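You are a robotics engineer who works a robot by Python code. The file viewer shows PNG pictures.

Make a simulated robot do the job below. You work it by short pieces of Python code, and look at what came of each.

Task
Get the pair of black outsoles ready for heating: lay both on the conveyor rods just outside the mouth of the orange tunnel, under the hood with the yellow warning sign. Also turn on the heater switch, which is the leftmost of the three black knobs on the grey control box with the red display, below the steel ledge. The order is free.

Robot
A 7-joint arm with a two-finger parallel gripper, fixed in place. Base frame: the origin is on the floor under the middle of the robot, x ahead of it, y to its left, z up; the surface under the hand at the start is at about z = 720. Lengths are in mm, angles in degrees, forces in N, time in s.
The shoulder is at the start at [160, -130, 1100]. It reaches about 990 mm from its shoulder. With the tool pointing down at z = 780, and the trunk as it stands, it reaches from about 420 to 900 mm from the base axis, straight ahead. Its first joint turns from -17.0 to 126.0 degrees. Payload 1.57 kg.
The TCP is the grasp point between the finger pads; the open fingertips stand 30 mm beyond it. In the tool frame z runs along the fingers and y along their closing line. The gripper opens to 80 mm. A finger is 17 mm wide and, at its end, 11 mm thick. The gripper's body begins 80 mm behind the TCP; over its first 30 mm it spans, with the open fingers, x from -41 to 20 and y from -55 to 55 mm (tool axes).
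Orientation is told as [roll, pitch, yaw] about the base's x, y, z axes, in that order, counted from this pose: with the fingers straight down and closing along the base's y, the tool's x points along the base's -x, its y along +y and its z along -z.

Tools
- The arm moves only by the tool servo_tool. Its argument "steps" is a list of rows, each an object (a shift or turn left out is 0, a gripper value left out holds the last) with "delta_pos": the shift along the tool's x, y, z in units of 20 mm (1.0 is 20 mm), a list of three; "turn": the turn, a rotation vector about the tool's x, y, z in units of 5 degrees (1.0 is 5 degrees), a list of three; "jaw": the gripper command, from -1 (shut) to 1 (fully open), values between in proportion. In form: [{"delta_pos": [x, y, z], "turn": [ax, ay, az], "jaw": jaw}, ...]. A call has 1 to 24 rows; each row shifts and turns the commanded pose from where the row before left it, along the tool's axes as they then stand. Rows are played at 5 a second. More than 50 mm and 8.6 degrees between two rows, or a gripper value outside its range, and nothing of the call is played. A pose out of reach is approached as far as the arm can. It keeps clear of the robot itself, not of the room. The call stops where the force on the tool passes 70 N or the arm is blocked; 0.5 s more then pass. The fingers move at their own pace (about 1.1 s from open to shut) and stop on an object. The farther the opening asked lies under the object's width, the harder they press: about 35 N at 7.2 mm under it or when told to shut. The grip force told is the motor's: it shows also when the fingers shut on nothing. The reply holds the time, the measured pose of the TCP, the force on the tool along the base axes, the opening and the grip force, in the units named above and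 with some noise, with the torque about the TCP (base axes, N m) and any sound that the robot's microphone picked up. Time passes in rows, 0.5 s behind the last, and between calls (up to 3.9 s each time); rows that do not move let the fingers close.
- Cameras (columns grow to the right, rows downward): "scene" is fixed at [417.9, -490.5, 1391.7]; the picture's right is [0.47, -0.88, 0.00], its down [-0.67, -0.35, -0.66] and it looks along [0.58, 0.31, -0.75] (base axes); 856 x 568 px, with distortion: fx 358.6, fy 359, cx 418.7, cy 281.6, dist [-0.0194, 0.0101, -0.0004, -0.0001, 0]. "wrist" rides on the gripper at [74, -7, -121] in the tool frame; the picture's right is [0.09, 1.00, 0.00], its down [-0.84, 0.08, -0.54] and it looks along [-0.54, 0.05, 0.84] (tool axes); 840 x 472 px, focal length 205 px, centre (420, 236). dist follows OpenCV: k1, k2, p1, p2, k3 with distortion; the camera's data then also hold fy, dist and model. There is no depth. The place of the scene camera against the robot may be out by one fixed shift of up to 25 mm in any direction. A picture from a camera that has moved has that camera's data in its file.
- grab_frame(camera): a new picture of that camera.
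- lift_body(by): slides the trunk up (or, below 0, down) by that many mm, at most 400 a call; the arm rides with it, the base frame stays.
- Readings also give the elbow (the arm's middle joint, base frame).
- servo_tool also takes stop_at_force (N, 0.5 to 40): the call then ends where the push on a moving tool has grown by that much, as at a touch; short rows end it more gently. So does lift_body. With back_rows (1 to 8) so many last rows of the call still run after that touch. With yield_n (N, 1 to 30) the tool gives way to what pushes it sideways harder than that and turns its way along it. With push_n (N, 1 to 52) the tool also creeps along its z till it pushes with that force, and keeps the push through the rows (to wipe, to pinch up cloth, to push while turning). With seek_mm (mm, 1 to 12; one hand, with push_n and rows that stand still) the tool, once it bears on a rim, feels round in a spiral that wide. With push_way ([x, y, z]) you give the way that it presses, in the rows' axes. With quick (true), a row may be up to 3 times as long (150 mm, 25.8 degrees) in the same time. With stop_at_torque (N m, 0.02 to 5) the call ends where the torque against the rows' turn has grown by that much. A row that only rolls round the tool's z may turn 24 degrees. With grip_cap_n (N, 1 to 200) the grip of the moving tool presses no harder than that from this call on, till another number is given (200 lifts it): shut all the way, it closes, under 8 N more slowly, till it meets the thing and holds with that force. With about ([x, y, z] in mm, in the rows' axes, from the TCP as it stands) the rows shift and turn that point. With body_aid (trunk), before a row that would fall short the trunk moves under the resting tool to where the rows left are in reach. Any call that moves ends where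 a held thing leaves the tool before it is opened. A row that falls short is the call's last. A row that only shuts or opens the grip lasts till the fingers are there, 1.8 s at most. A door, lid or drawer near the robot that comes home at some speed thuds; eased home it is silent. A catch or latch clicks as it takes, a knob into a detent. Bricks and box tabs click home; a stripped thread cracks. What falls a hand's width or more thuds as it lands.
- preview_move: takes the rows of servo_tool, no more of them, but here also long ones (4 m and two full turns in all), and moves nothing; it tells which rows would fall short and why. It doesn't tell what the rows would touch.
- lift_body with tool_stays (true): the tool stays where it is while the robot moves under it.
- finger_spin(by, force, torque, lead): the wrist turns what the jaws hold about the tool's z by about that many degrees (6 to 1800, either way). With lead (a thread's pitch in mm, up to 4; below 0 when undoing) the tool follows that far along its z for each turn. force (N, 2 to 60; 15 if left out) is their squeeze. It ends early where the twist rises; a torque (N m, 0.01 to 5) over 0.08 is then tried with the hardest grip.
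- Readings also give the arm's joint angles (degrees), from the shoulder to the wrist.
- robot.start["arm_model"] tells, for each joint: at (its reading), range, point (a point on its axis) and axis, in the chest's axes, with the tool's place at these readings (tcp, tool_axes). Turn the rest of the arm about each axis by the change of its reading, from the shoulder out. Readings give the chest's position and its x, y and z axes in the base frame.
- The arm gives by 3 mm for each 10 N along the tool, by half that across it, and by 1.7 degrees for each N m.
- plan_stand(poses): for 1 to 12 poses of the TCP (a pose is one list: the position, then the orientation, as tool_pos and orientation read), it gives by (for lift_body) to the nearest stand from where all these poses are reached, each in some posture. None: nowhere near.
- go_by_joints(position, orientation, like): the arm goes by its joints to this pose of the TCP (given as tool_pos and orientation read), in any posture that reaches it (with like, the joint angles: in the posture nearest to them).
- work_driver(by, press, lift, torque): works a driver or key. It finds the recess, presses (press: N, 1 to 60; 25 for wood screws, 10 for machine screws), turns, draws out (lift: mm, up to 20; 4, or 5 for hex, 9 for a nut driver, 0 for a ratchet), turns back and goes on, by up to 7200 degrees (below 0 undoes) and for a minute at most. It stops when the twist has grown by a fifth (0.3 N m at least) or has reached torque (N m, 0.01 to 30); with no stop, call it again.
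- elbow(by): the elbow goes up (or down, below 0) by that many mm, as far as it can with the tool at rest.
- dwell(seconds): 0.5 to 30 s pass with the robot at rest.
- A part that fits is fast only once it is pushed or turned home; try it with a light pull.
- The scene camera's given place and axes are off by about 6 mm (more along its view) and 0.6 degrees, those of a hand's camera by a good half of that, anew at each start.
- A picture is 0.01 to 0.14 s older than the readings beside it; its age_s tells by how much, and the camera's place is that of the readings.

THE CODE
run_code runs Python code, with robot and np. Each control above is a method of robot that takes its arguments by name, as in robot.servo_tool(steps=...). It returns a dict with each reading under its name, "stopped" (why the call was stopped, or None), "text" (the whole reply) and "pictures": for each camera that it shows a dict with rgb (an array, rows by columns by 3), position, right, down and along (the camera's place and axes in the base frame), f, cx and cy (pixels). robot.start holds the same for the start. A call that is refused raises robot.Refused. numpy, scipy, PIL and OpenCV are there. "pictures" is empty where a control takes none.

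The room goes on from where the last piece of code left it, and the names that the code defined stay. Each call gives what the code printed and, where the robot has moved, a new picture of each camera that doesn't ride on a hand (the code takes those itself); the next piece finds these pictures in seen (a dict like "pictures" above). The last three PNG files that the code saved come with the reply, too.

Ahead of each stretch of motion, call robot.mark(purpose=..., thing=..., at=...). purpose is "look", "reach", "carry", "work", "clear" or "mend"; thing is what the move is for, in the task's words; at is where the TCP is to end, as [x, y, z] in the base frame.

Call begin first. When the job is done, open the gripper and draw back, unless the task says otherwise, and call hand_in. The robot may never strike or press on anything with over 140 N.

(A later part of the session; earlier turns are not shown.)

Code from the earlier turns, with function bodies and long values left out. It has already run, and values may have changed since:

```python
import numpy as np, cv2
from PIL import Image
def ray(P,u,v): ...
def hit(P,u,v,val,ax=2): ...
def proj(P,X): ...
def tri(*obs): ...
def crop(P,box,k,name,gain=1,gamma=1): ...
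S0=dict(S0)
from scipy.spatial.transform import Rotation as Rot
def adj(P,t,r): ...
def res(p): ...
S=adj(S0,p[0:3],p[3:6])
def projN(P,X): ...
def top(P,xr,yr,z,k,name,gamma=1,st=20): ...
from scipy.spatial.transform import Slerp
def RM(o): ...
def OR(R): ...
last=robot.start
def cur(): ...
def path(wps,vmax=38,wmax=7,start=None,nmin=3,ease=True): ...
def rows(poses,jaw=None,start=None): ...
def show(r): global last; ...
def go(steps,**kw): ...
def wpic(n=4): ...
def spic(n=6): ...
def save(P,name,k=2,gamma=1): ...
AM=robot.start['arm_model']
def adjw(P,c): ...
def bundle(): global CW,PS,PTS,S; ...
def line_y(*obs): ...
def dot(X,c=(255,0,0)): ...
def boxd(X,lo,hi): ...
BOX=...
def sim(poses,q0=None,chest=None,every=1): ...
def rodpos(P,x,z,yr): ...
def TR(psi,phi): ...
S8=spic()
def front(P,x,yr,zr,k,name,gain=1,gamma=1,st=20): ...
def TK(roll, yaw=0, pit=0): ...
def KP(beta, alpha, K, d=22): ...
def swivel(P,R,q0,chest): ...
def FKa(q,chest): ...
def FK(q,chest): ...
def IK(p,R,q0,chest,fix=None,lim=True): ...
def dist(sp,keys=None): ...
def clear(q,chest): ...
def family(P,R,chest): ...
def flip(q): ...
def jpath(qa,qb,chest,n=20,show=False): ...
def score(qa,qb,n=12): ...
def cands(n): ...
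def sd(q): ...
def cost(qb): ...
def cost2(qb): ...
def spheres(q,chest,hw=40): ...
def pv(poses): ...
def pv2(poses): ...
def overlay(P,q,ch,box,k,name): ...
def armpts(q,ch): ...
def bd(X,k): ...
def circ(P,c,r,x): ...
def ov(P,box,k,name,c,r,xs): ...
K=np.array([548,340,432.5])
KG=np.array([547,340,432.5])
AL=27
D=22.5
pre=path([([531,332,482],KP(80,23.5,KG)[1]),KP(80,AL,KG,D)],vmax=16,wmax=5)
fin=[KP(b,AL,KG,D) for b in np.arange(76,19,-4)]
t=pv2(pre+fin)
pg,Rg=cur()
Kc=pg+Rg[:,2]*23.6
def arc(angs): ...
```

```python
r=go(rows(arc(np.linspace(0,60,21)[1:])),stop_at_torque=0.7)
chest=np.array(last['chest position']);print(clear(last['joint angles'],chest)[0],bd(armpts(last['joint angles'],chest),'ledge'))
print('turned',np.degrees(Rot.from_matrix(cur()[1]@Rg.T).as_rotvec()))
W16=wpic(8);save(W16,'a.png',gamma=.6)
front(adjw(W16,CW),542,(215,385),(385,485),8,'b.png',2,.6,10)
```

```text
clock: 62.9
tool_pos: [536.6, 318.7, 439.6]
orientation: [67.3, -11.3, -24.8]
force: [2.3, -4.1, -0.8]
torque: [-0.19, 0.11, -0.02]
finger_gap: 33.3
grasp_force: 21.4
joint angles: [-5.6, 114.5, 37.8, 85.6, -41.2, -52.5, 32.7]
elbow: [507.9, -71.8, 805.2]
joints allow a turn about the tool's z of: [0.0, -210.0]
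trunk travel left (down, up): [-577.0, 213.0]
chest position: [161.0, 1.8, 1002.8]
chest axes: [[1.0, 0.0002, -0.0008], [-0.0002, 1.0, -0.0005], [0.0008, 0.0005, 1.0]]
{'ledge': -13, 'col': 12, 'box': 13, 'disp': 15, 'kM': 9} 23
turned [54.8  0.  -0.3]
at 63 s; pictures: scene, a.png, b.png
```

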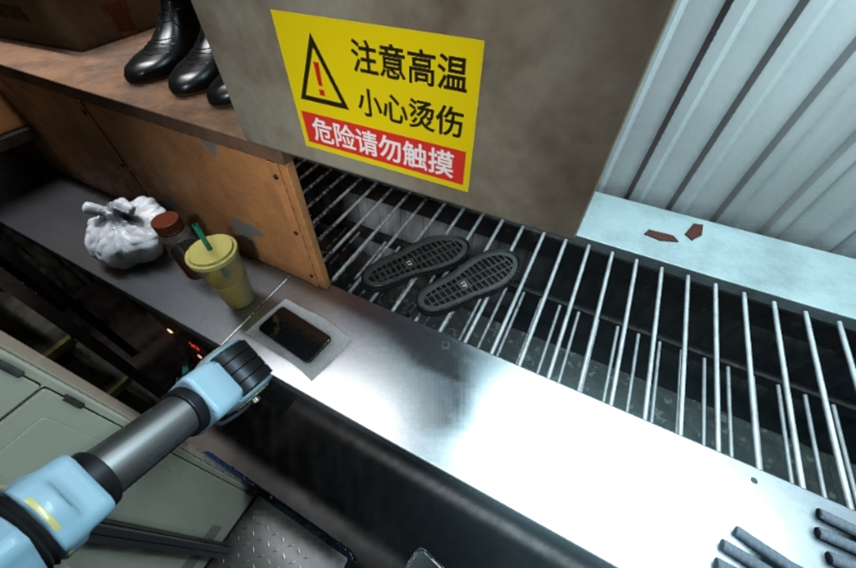

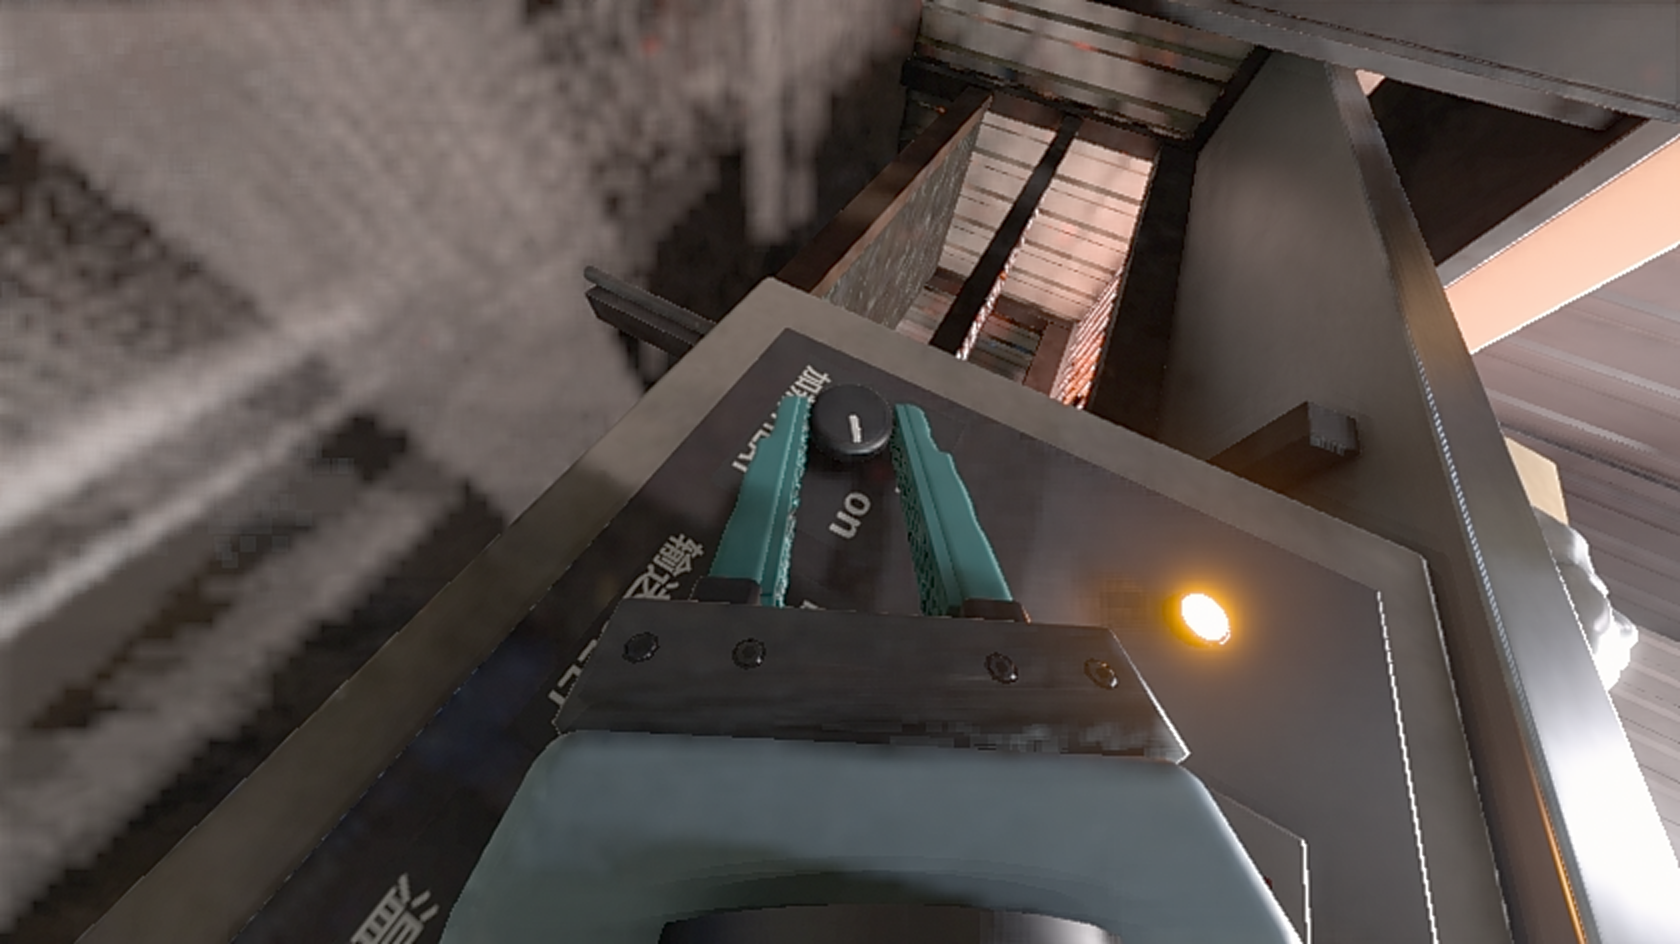

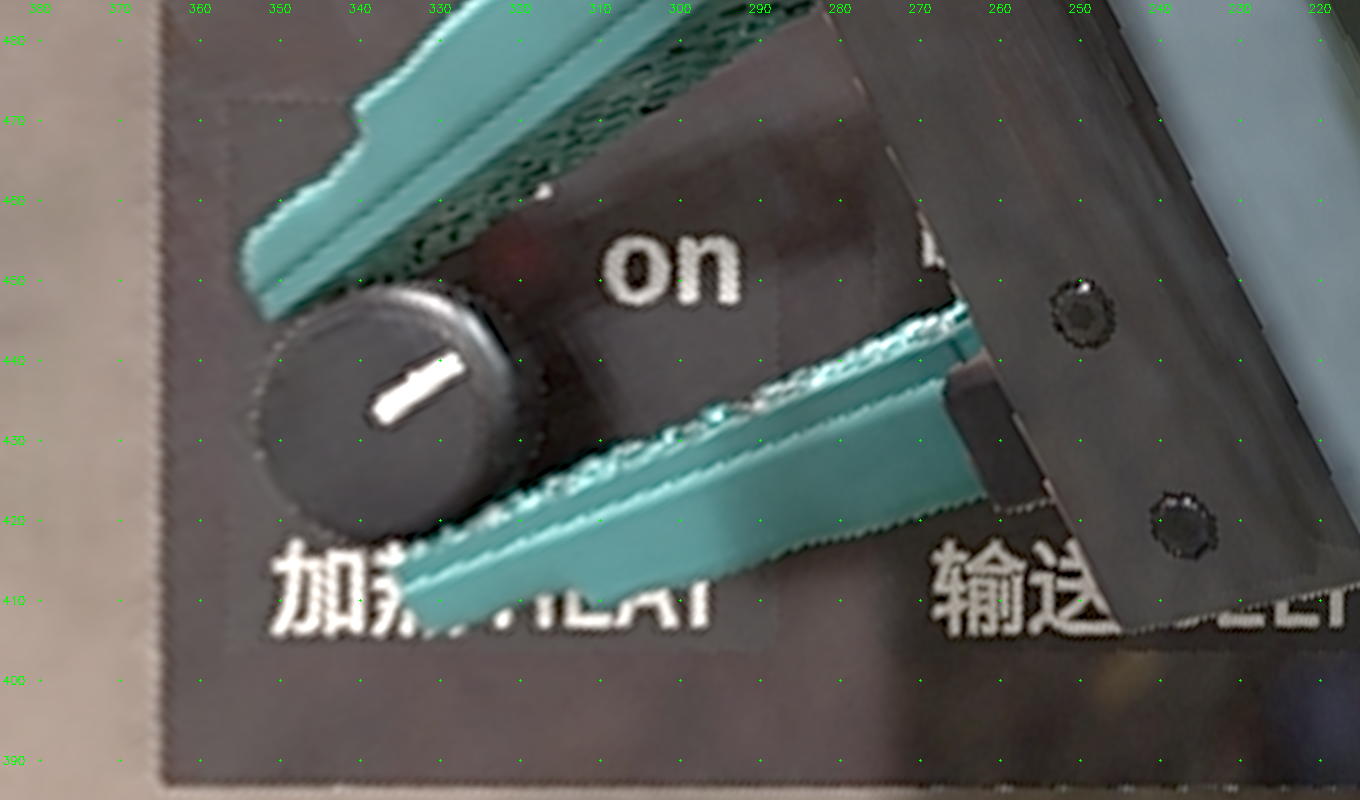

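```python
print({k:v for k,v in r.items() if k not in('pictures','text')})
pg2,Rg2=cur();Kc2=pg2+Rg2[:,2]*23.6;print(Kc2)
def arc2(angs):
    out=[]
    for a in angs:
        Q=Rot.from_euler('x',a,degrees=True).as_matrix();out.append((Kc2+Q@(pg2-Kc2),Q@Rg2))
    return out
print(robot.preview_move(steps=rows(arc2([1.5,3,4.5])))['text'])
```

```text
{'stopped': None, 'clock': 62.9, 'tool_pos': [536.6, 318.7, 439.6], 'orientation': [67.3, -11.3, -24.8], 'force': [2.3, -4.1, -0.8], 'torque': [-0.19, 0.11, -0.02], 'finger_gap': 33.3, 'grasp_force': 21.4, 'joint angles': [-5.6, 114.5, 37.8, 85.6, -41.2, -52.5, 32.7], 'elbow': [507.9, -71.8, 805.2], "joints allow a turn about the tool's z of": [0.0, -210.0], 'trunk travel left (down, up)': [-577.0, 213.0], 'chest position': [161.0, 1.8, 1002.8], 'chest axes': [[1.0, 0.0002, -0.0008], [-0.0002, 1.0, -0.0005], [0.0008, 0.0005, 1.0]]}
[547.4 337.7 430.7]
every row is in reach
at 63 s; pictures: scene
```

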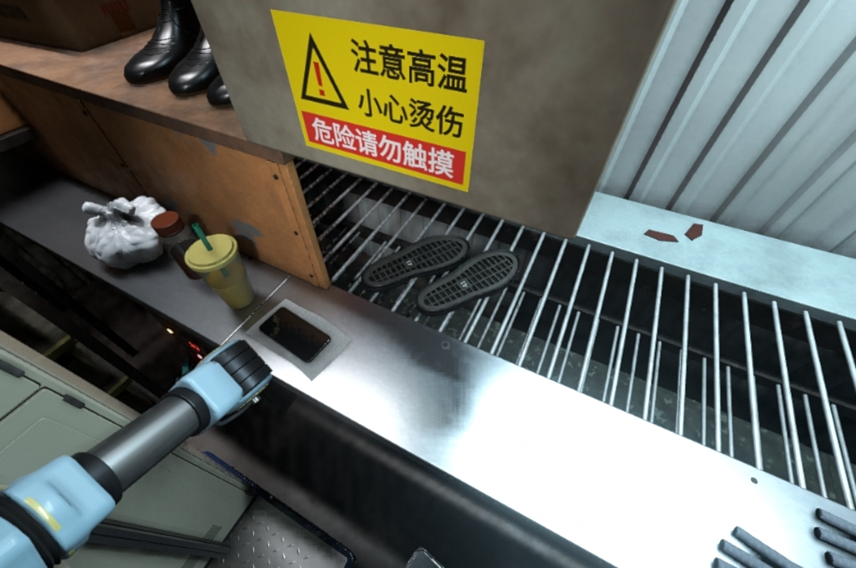

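```python
def armpts2(q,ch):
    t,R,pts,ax=FKa(np.array(q,float),np.array(ch,float));w=pts[5];a=(pts[4]-w)/np.linalg.norm(pts[4]-w);e=ax[3];n=np.cross(a,e)
    th=np.linspace(0,2*np.pi,32,endpoint=False);c,s=np.cos(th)[:,None],np.sin(th)[:,None];X=[armpts(q,ch)]
    sq=lambda v:np.sign(v)*np.abs(v)**.55
    for d in np.arange(200,311,6):X.append(w+a*d+39*(sq(c)*e+sq(s)*n))
    return np.vstack(X)
qn=np.array(last['joint angles']);print('now',bd(armpts(qn,chest),'ledge'),bd(armpts2(qn,chest),'ledge'))
for b in (25,20):
    print(b,[(int(o[0][2]),bd(armpts2(o[0],chest),'ledge')) for o in family(*KP(b,27,KG),chest)])
S16=spic()
def ovp(P,q,ch,box,k,name):
    x0,y0,x1,y1=box
    im=cv2.resize(P['rgb'][y0:y1,x0:x1].astype(np.uint8),None,fx=k,fy=k,interpolation=cv2.INTER_CUBIC)
    A=armpts(q,ch);B=armpts2(q,ch)[len(A):]
    for X,c in((B[::3],(255,0,0)),(A[:48+11*16],(0,255,0))):
        for x in X:
            u=(proj(S,x)+.5-[x0,y0])*k;cv2.circle(im,(int(u[0]),int(u[1])),1,c,-1)
    Image.fromarray(im).save(name)
ovp(S0,AM['at'],[161.6,.5,1099.2],(0,0,200,160),6,'a.png')
ovp(S8,[60.5,52.1,40.5,81.8,-53.9,57.2,-92.9],[161.1,.6,928.5],(200,330,560,568),4,'b.png')
crop(S16,(150,310,310,440),8,'c.png',1.5,.6)
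```

```text
now 23 6
25 [(34, 7), (40, 4), (46, 7), (52, 28), (58, 60), (64, 108), (70, 164)]
20 [(28, 9), (34, 7), (40, 6), (46, 17), (52, 41), (58, 71), (64, 123), (70, 177)]
at 63 s; pictures: a.png, b.png, c.png
```

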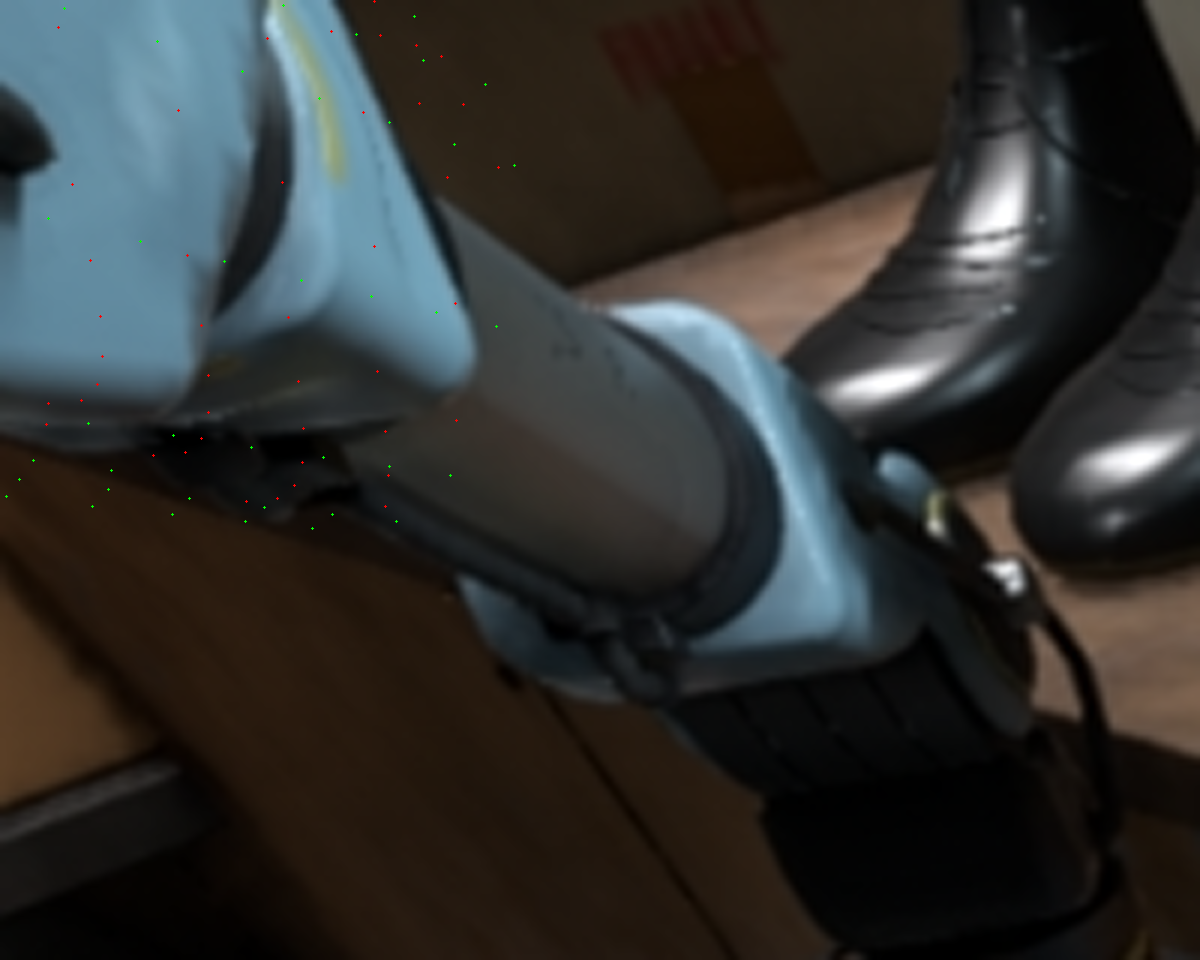

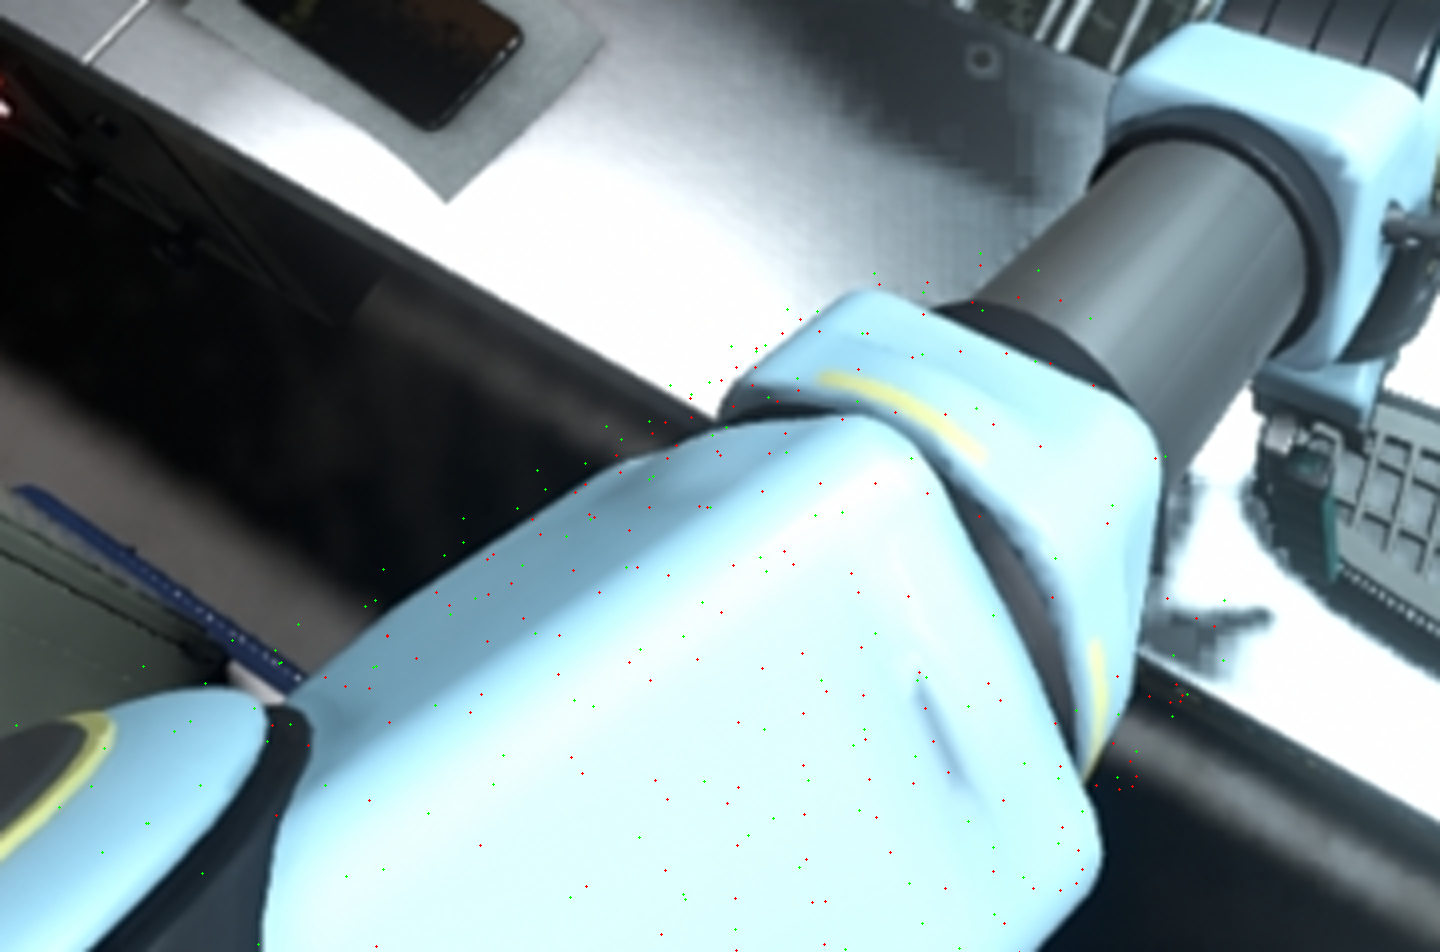

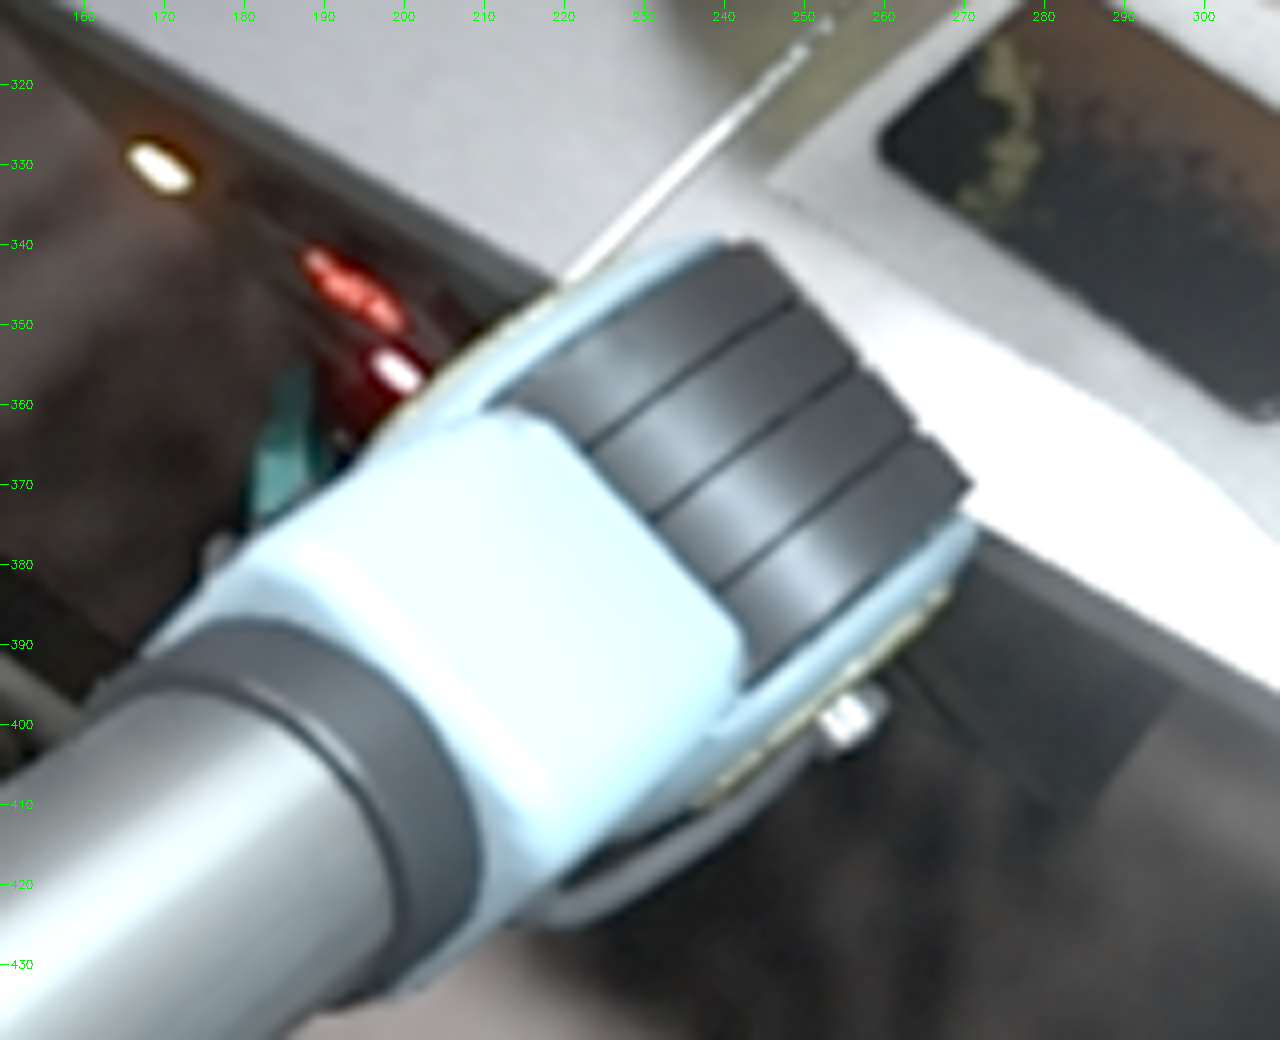

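```python
r=go(rows(arc2([1.5,3,4.5])),stop_at_torque=0.35)
print(r['stopped'])
chest=np.array(last['chest position']);qn=np.array(last['joint angles']);print(clear(qn,chest)[0],bd(armpts2(qn,chest),'ledge'))
print('turned',np.degrees(Rot.from_matrix(cur()[1]@Rg.T).as_rotvec()))
W17=wpic(8);front(adjw(W17,CW),542,(285,375),(395,475),10,'b.png',2,.6,10)
p,R=cur()
R2=R@Rot.from_euler('y',-2,degrees=True).as_matrix()
print(R[:,2].round(3).tolist(),R2[:,2].round(3).tolist())
OUT=[(p+[-3,-6,3],Slerp([0,1],Rot.from_matrix([R,R2]))(.5).as_matrix()),(p+[-7,-14,8],R2)]
print(pv2(OUT))
q=qn
for pp,RR in OUT:
    q,e=IK(pp,RR,q,chest);print(q.round(),bd(armpts2(q,chest),'ledge'))
for dz in range(0,211,15):
    ch=chest+[0,0,dz];a,h,_=spheres(q,ch,51);d=dist(h);t,RR,_=FK(q,ch)
    F=np.array([t+RR@[x,y,z] for x in(-8.5,8.5) for y in(-51,-40,40,51) for z in np.arange(-60,31,5)])
    dk=np.hypot(np.maximum(np.hypot(F[:,1]-338.5,F[:,2]-431)-16.5,0),np.maximum(542-F[:,0],0)).min()
    print(dz,bd(armpts2(q,ch),'ledge'),{k:v for k,v in d.items() if v<25},'knob',round(dk),'tip x',F[:,0].max().round())
```

```text
clock: 64.0
tool_pos: [537.4, 318.5, 437.6]
orientation: [71.7, -9.2, -25.7]
force: [2.8, -4.6, -3.5]
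torque: [-0.24, 0.15, -0.03]
finger_gap: 33.3
grasp_force: 21.3
joint angles: [-6.5, 115.5, 35.9, 83.2, -46.8, -55.9, 40.3]
elbow: [508.0, -68.0, 802.5]
joints allow a turn about the tool's z of: [0.0, -220.0]
trunk travel left (down, up): [-577.0, 213.0]
chest position: [160.5, 1.2, 999.8]
chest axes: [[1.0, 0.0, -0.0008], [0.0, 1.0, -0.0006], [0.0008, 0.0006, 1.0]]
heard: click
None
{'ledge': -15, 'col': 11, 'box': 13, 'disp': 16, 'kM': 5} 5
turned [59.6  0.  -0.4]
[0.457, 0.834, -0.31] [0.488, 0.818, -0.304]
row 2 (row 2: the arm would meet the robot's body; short by 10.0 mm and 1.0 degrees; no clear posture reaches the last pose from here; it does with the tool turned by [-9.0, 9.0, 8.0] degrees about the base axes; with body_aid the robot looks for a place from which the rows are in reach)
[ -6. 115.  36.  85. -46. -57.  39.] 6
[ -5. 115.  35.  87. -45. -59.  37.] 6
0 6 {'col': 3, 'box': 19, 'kM': 19} knob 23 tip x 552.0
15 12 {'col': 3, 'box': 19, 'kM': 16} knob 11 tip x 552.0
30 18 {'col': 3, 'box': 19, 'kM': 16} knob 5 tip x 552.0
45 25 {'col': 3, 'box': 19, 'kM': 16} knob 8 tip x 552.0
60 31 {'col': 3, 'box': 19, 'kM': 23} knob 13 tip x 552.0
75 37 {'col': 3, 'box': 19} knob 23 tip x 552.0
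90 42 {'col': 3, 'box': 19} knob 36 tip x 552.0
105 48 {'col': 3, 'box': 19, 'disp': 24} knob 49 tip x 552.0
120 57 {'col': 3, 'box': 19, 'disp': 21} knob 63 tip x 552.0
135 68 {'col': 3, 'box': 19, 'disp': 20} knob 78 tip x 552.0
150 74 {'col': 3, 'box': 19, 'disp': 20} knob 92 tip x 552.0
165 81 {'col': 3, 'box': 19, 'disp': 20} knob 107 tip x 552.0
180 87 {'ledge': 21, 'col': 3, 'box': 19, 'disp': 20} knob 122 tip x 552.0
195 93 {'ledge': 12, 'col': 3, 'box': 19, 'disp': 20} knob 137 tip x 552.0
210 99 {'ledge': 12, 'col': 3, 'box': 19, 'disp': 20} knob 151 tip x 552.0
at 64 s; pictures: scene, b.png
```

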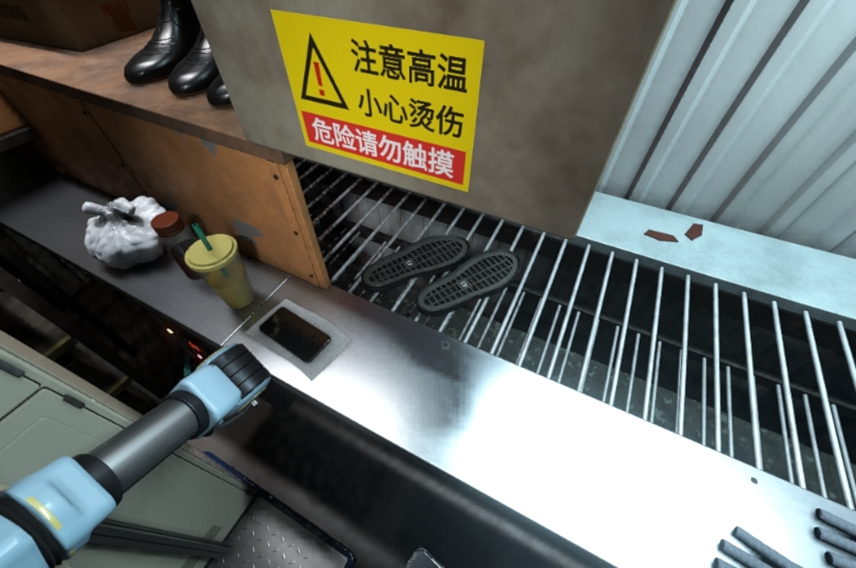

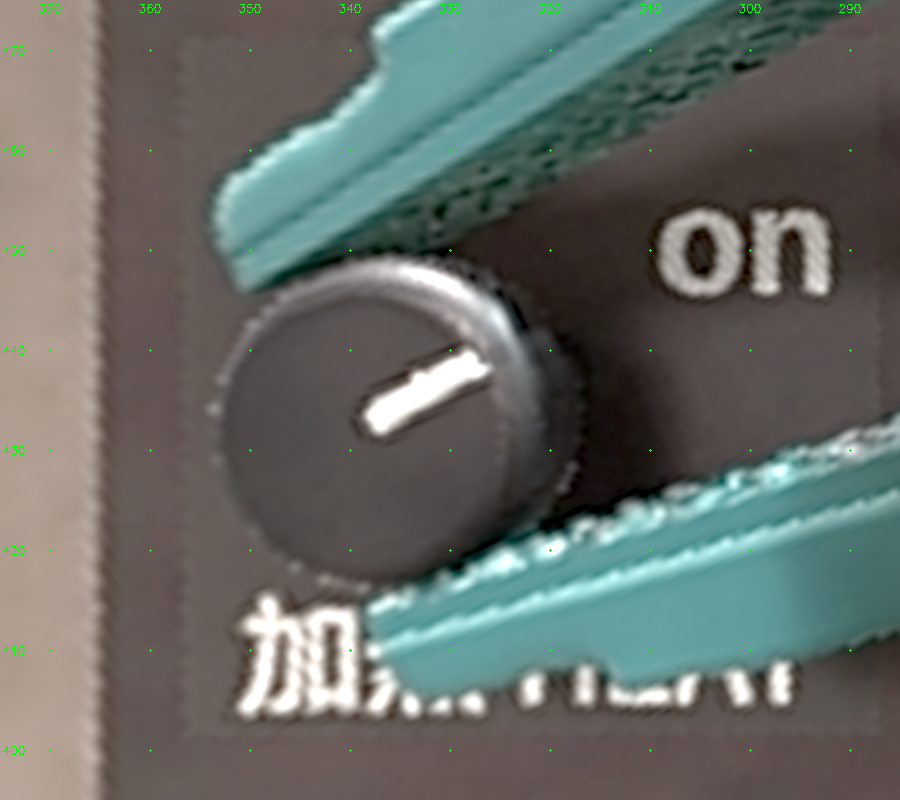

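```python
def exitplan(da,sh):
    R2=R@Rot.from_euler('y',da,degrees=True).as_matrix();sl=Slerp([0,1],Rot.from_matrix([R,R2]))
    OUT=[(p+np.array(sh)*s,sl(s).as_matrix()) for s in(.3,.7,1)]
    q=qn;L=[]
    for pp,RR in OUT:
        q,e=IK(pp,RR,q,chest);L.append(bd(armpts2(q,chest),'ledge'))
    m={};kk=99
    for dz in range(0,191,10):
        ch=chest+[0,0,dz];a,h,_=spheres(q,ch,51);d=dist(h);t,RR,_=FK(q,ch)
        for k in d:m[k]=min(m.get(k,999),d[k])
        F=np.array([t+RR@[x,y,z] for x in(-8.5,8.5) for y in(-51,-40,40,51) for z in np.arange(-60,31,5)])
        kk=min(kk,np.hypot(np.maximum(np.hypot(F[:,1]-338.5,F[:,2]-431)-16.5,0),np.maximum(542-F[:,0],0)).min())
    print(da,sh,pv2(OUT)[:60],'forearm',L,{k:v for k,v in m.items() if v<25},'knob',round(kk),'tip',F[:,0].max().round())
    return OUT
for da,sh in[(0,[0,-20,8]),(1,[-3,-20,10]),(2,[-4,-20,12]),(2,[-5,-22,14]),(3,[-6,-22,14])]:exitplan(da,sh)
```

```text
0 [0, -20, 8] every row is in reach forearm [4, 3, 3] {'ledge': 9, 'col': 12, 'box': 12, 'disp': 15, 'kM': 6} knob 9 tip 559.0
1 [-3, -20, 10] every row is in reach forearm [4, 3, 2] {'ledge': 10, 'col': 10, 'box': 16, 'disp': 15, 'kM': 8} knob 9 tip 555.0
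2 [-4, -20, 12] every row is in reach forearm [4, 2, 2] {'ledge': 11, 'col': 11, 'box': 17, 'disp': 16, 'kM': 9} knob 9 tip 554.0
2 [-5, -22, 14] every row is in reach forearm [4, 3, 2] {'ledge': 11, 'col': 10, 'box': 18, 'disp': 14, 'kM': 9} knob 12 tip 553.0
3 [-6, -22, 14] every row is in reach forearm [3, 2, 2] {'ledge': 13, 'col': 10, 'box': 20, 'disp': 14, 'kM': 10} knob 12 tip 551.0
at 64 s; pictures: scene
```

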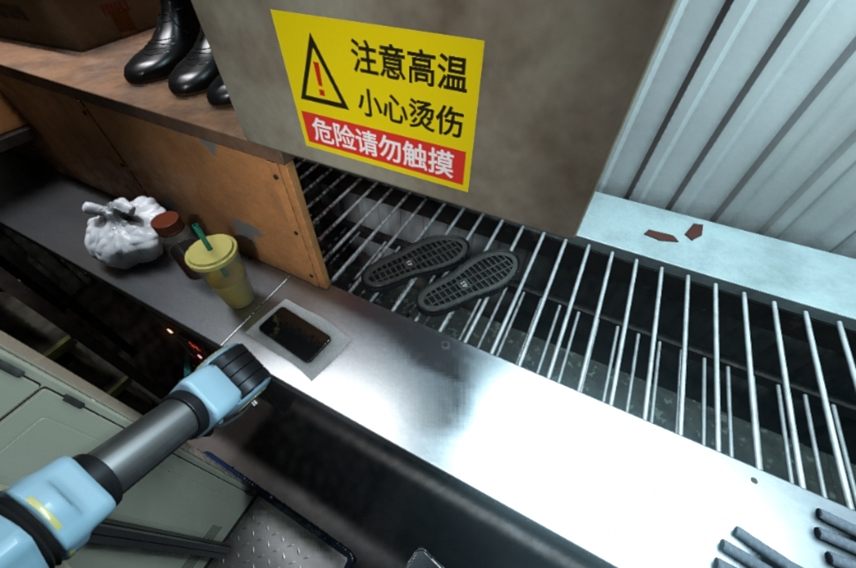

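```python
for da,sh in[(1,[-3,-18,24]),(1,[-3,-16,18]),(2,[-5,-18,28])]:exitplan(da,sh)
ch0=chest.copy();p0=p.copy()
chest=ch0+[0,0,14];p=p0+[0,0,14]
q=qn
R2=R@Rot.from_euler('y',2,degrees=True).as_matrix()
for s in (0,.5,1):
    q,e=IK(p+np.array([-5,-22,8])*s,Slerp([0,1],Rot.from_matrix([R,R2]))(s).as_matrix(),q,chest);t,RR,_=FK(q,chest)
    F=np.array([t+RR@[x,y,z] for x in(-8.5,8.5) for y in(-51,-40,40,51) for z in np.arange(-60,31,5)])
    print(s,bd(armpts2(q,chest),'ledge'),bd(armpts(q,chest),'ledge'),np.hypot(np.maximum(np.hypot(F[:,1]-338.5,F[:,2]-431)-16.5,0),np.maximum(542-F[:,0],0)).min().round())
chest=ch0;p=p0
```

```text
1 [-3, -18, 24] every row is in reach forearm [4, 3, 3] {'ledge': 9, 'col': 10, 'box': 16, 'disp': 16, 'kM': 9} knob 7 tip 555.0
1 [-3, -16, 18] every row is in reach forearm [4, 3, 3] {'ledge': 9, 'col': 10, 'box': 16, 'disp': 16, 'kM': 11} knob 5 tip 555.0
2 [-5, -18, 28] every row is in reach forearm [4, 3, 3] {'ledge': 11, 'col': 10, 'box': 18, 'disp': 17, 'kM': 11} knob 8 tip 553.0
0 10 27 11.0
0.5 9 24 12.0
1 7 20 18.0
at 64 s; pictures: scene
```

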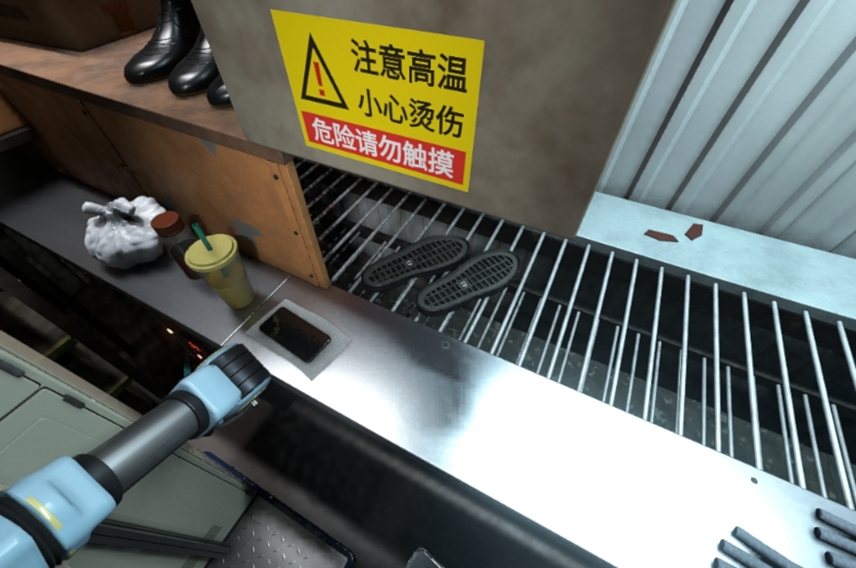

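```python
robot.mark(purpose='clear',thing='heater switch (leftmost black knob)',at=[520,280,790])
r=go([{'jaw':1}],grip_cap_n=200)
r=show(robot.lift_body(by=14))
p,R=cur();R2=R@Rot.from_euler('y',2,degrees=True).as_matrix();sl=Slerp([0,1],Rot.from_matrix([R,R2]))
OUT=[(p+np.array([-5,-22,8])*s,sl(s).as_matrix()) for s in(.4,1)]
t=pv2(OUT);print(t)
if t.startswith('every'):
    r=go(rows(OUT))
    p1,R1=cur();print(p1-p)
    chest=np.array(last['chest position']);qn=np.array(last['joint angles'])
    W18=wpic(8);save(W18,'a.png',gamma=.6)
    ok=(p1-p)[1]<-18 and (p1-p)[0]<-2
    print(ok,bd(armpts2(qn,chest),'ledge'))
    if ok:
        r=show(robot.lift_body(by=150))
        W19=wpic(8);save(W19,'b.png',gamma=.6)
        front(adjw(W19,CW),542,(100,390),(380,500),5,'c.png',2,.6,20)
```

```text
clock: 65.8
tool_pos: [537.2, 318.5, 437.6]
orientation: [71.7, -9.2, -25.7]
force: [0.7, 0.3, -0.1]
mean force: [0.15, -0.44, -0.37]
torque: [0.0, 0.02, 0.01]
finger_gap: 79.6
grasp_force: 0.0
joint angles: [-6.6, 115.5, 35.9, 83.2, -46.9, -55.9, 40.4]
elbow: [505.8, -67.8, 795.8]
joints allow a turn about the tool's z of: [0.0, -220.0]
trunk travel left (down, up): [-576.0, 214.0]
chest position: [160.2, 1.1, 999.9]
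chest axes: [[1.0, 0.0, -0.0005], [0.0, 1.0, -0.0005], [0.0005, 0.0005, 1.0]]
clock: 66.6
tool_pos: [536.8, 318.7, 452.1]
orientation: [71.7, -9.2, -25.7]
force: [-0.3, -0.6, 0.0]
torque: [0.02, -0.04, -0.01]
finger_gap: 79.6
grasp_force: 0.2
joint angles: [-6.4, 115.4, 36.0, 83.4, -46.8, -55.8, 40.2]
elbow: [507.4, -67.6, 813.7]
trunk travel left (down, up): [-590.0, 200.0]
chest position: [160.7, -0.0, 1011.8]
chest axes: [[1.0, 0.0, -0.0005], [0.0, 1.0, -0.0005], [0.0005, 0.0005, 1.0]]
every row is in reach
clock: 67.5
tool_pos: [533.2, 296.5, 459.4]
orientation: [71.4, -8.4, -23.7]
force: [-0.1, 0.6, 0.6]
torque: [-0.02, -0.03, -0.02]
finger_gap: 79.6
grasp_force: 0.1
joint angles: [-1.2, 115.0, 35.7, 87.2, -51.0, -53.4, 39.2]
elbow: [511.9, -99.8, 815.2]
joints allow a turn about the tool's z of: [0.0, -220.0]
trunk travel left (down, up): [-590.0, 200.0]
chest position: [160.7, 0.7, 1014.4]
chest axes: [[1.0, 0.0001, -0.0005], [-0.0001, 1.0, -0.0004], [0.0005, 0.0004, 1.0]]
[ -3.6 -22.2   7.3]
True 7
clock: 69.8
tool_pos: [531.3, 297.0, 609.3]
orientation: [71.4, -8.4, -23.7]
force: [0.6, 0.0, 0.6]
torque: [-0.02, -0.01, 0.01]
finger_gap: 79.6
grasp_force: 0.1
joint angles: [-0.9, 115.3, 36.0, 87.1, -51.3, -53.2, 39.0]
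elbow: [513.6, -101.6, 967.0]
trunk travel left (down, up): [-740.0, 50.0]
chest position: [160.5, 1.0, 1166.0]
chest axes: [[1.0, 0.0, -0.0005], [0.0, 1.0, -0.0004], [0.0005, 0.0004, 1.0]]
at 70 s; pictures: scene, a.png, b.png, c.png
```

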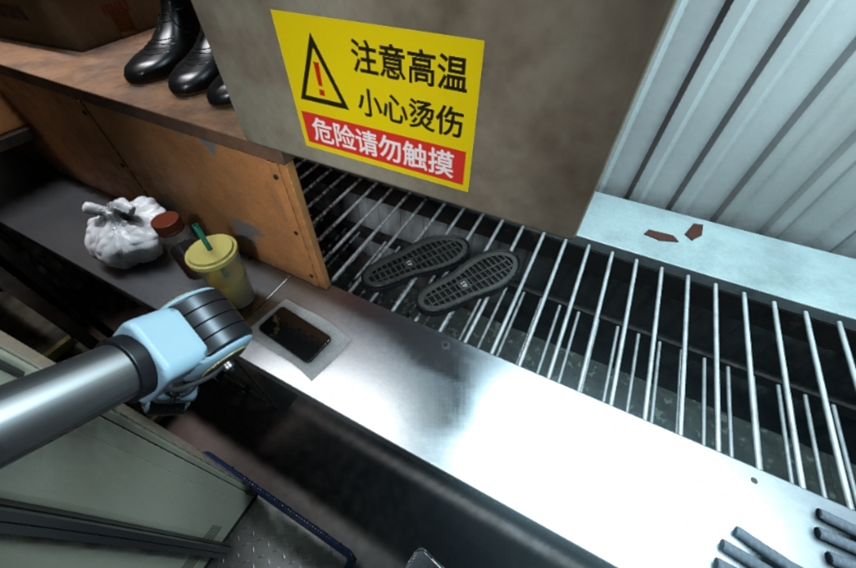

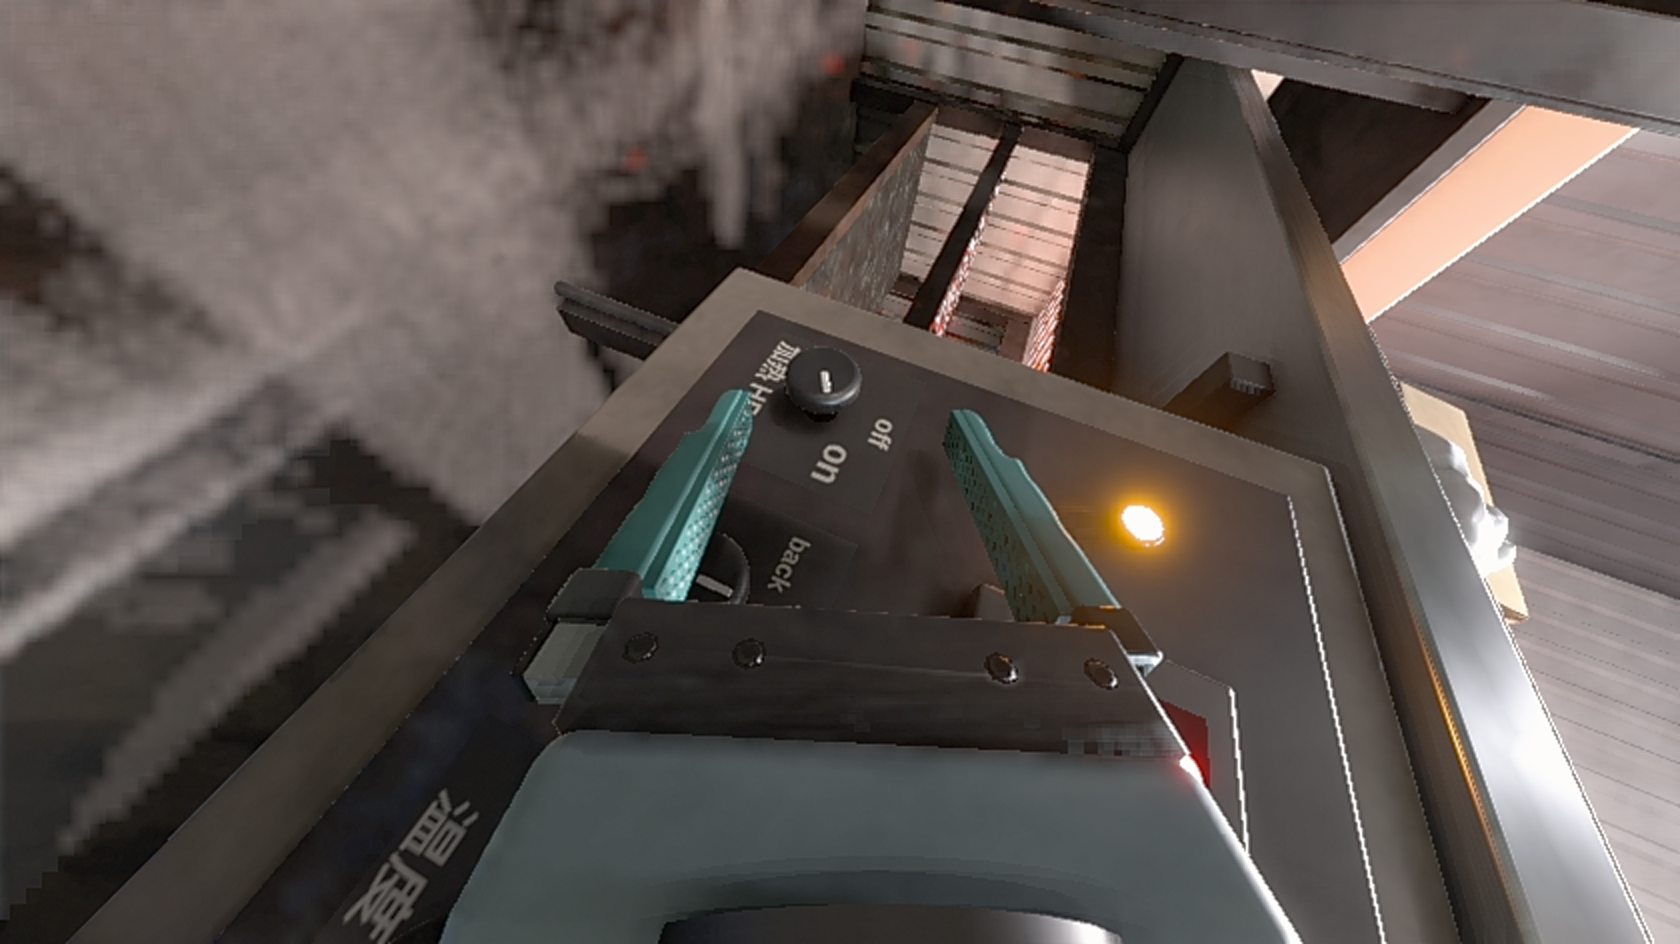

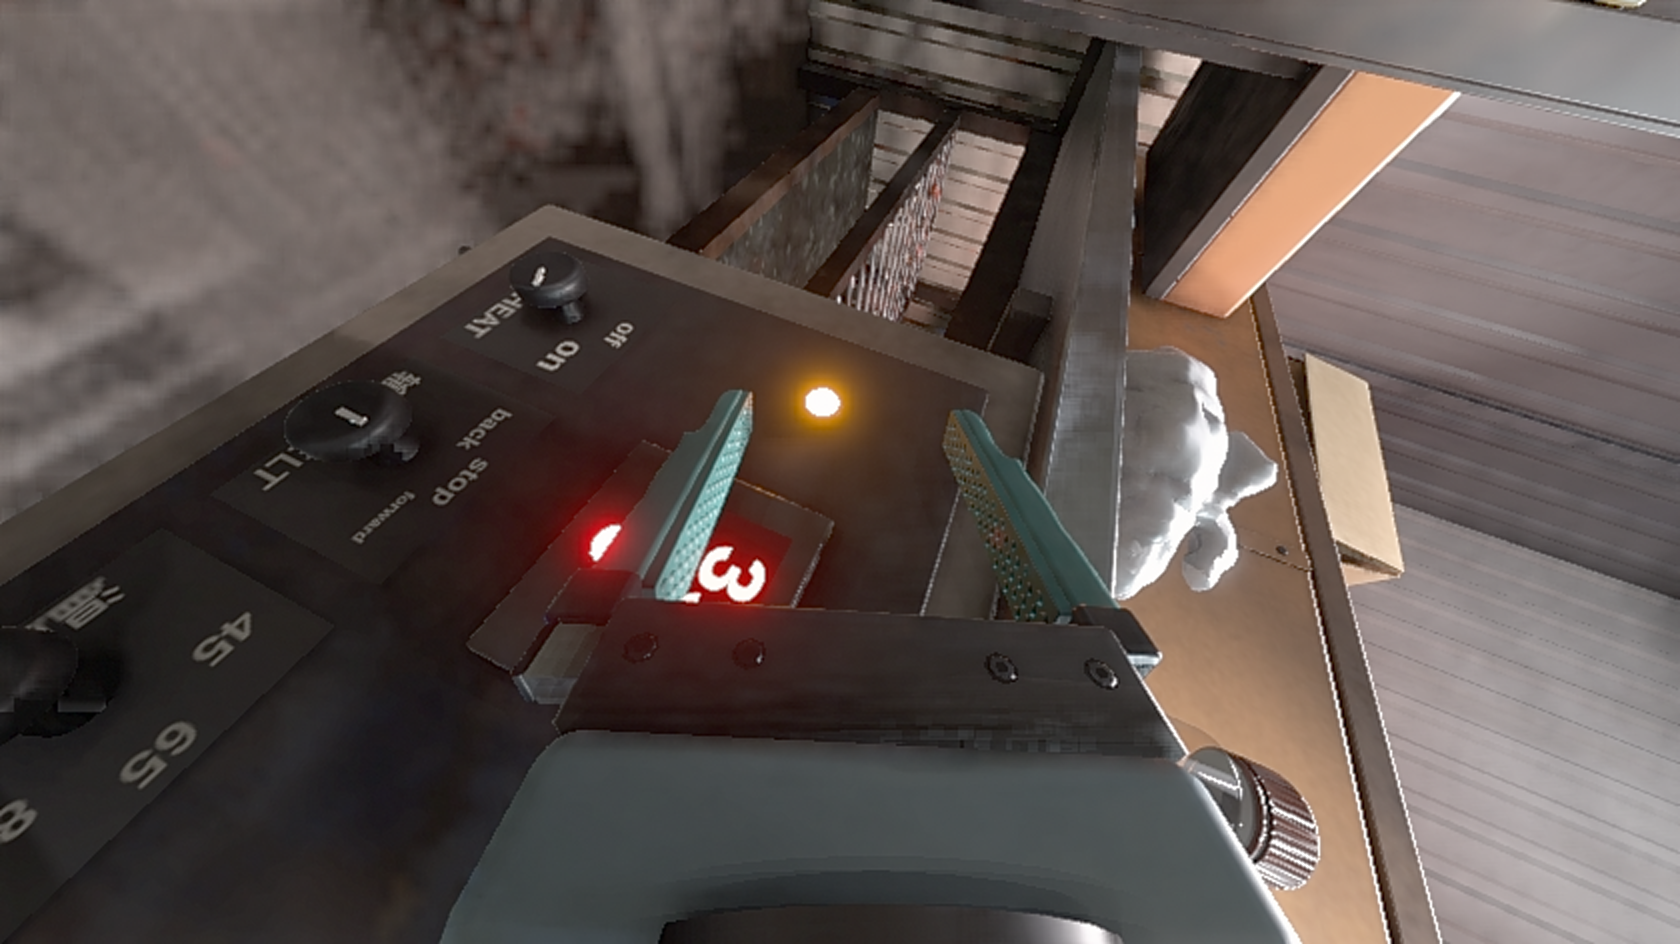

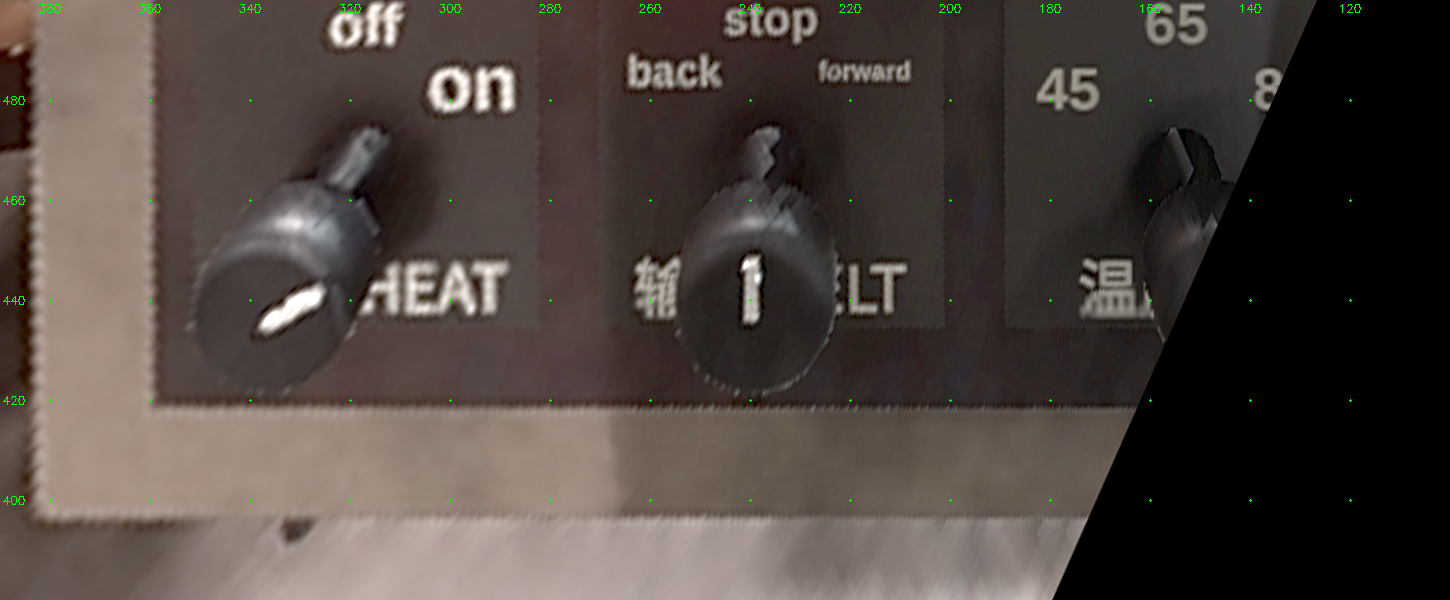

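```python
chest=np.array(last['chest position'])
PE=path([([517,297,665],KP(20,18,K)[1]),([512,297,810],KP(20,14,K)[1])],vmax=30,wmax=5)
q=np.array(last['joint angles']);m={}
for pp,RR in PE:
    q,e=IK(pp,RR,q,chest);a,h,_=spheres(q,chest,51)
    for k,v in dist(a+h).items():m[k]=min(m.get(k,999),v)
t=pv2(PE);print(m,t)
if t.startswith('every') and min(m.values())>=8:
    robot.mark(purpose='clear',thing='heater switch (leftmost black knob)',at=[512,297,810])
    r=go(rows(PE))
    W20=wpic(8);save(W20,'a.png',gamma=.6)
    S20=spic();top(S20,(530,1200),(-560,200),733,1.8,'b.png',.7,40)
```

```text
{'hood': 136, 'post': 153, 'slab': 150, 'ledge': 25, 'col': 5, 'box': 24, 'cup': 91, 'disp': 16, 'kM': 124, 'bottle': 123, 'bag': 67, 'rack': 206} row 1, 2, 4, 5, 6, 7, 8, 9 (row 1: the arm would meet the robot's body; short by 3.0 mm and 0.0 degrees; no clear posture reaches the last pose from here; it does with the tool turned by [-15.0, 3.0, -1.0] degrees about the base axes; with body_aid the robot looks for a place from which the rows are in reach)
at 70 s; pictures: scene
```

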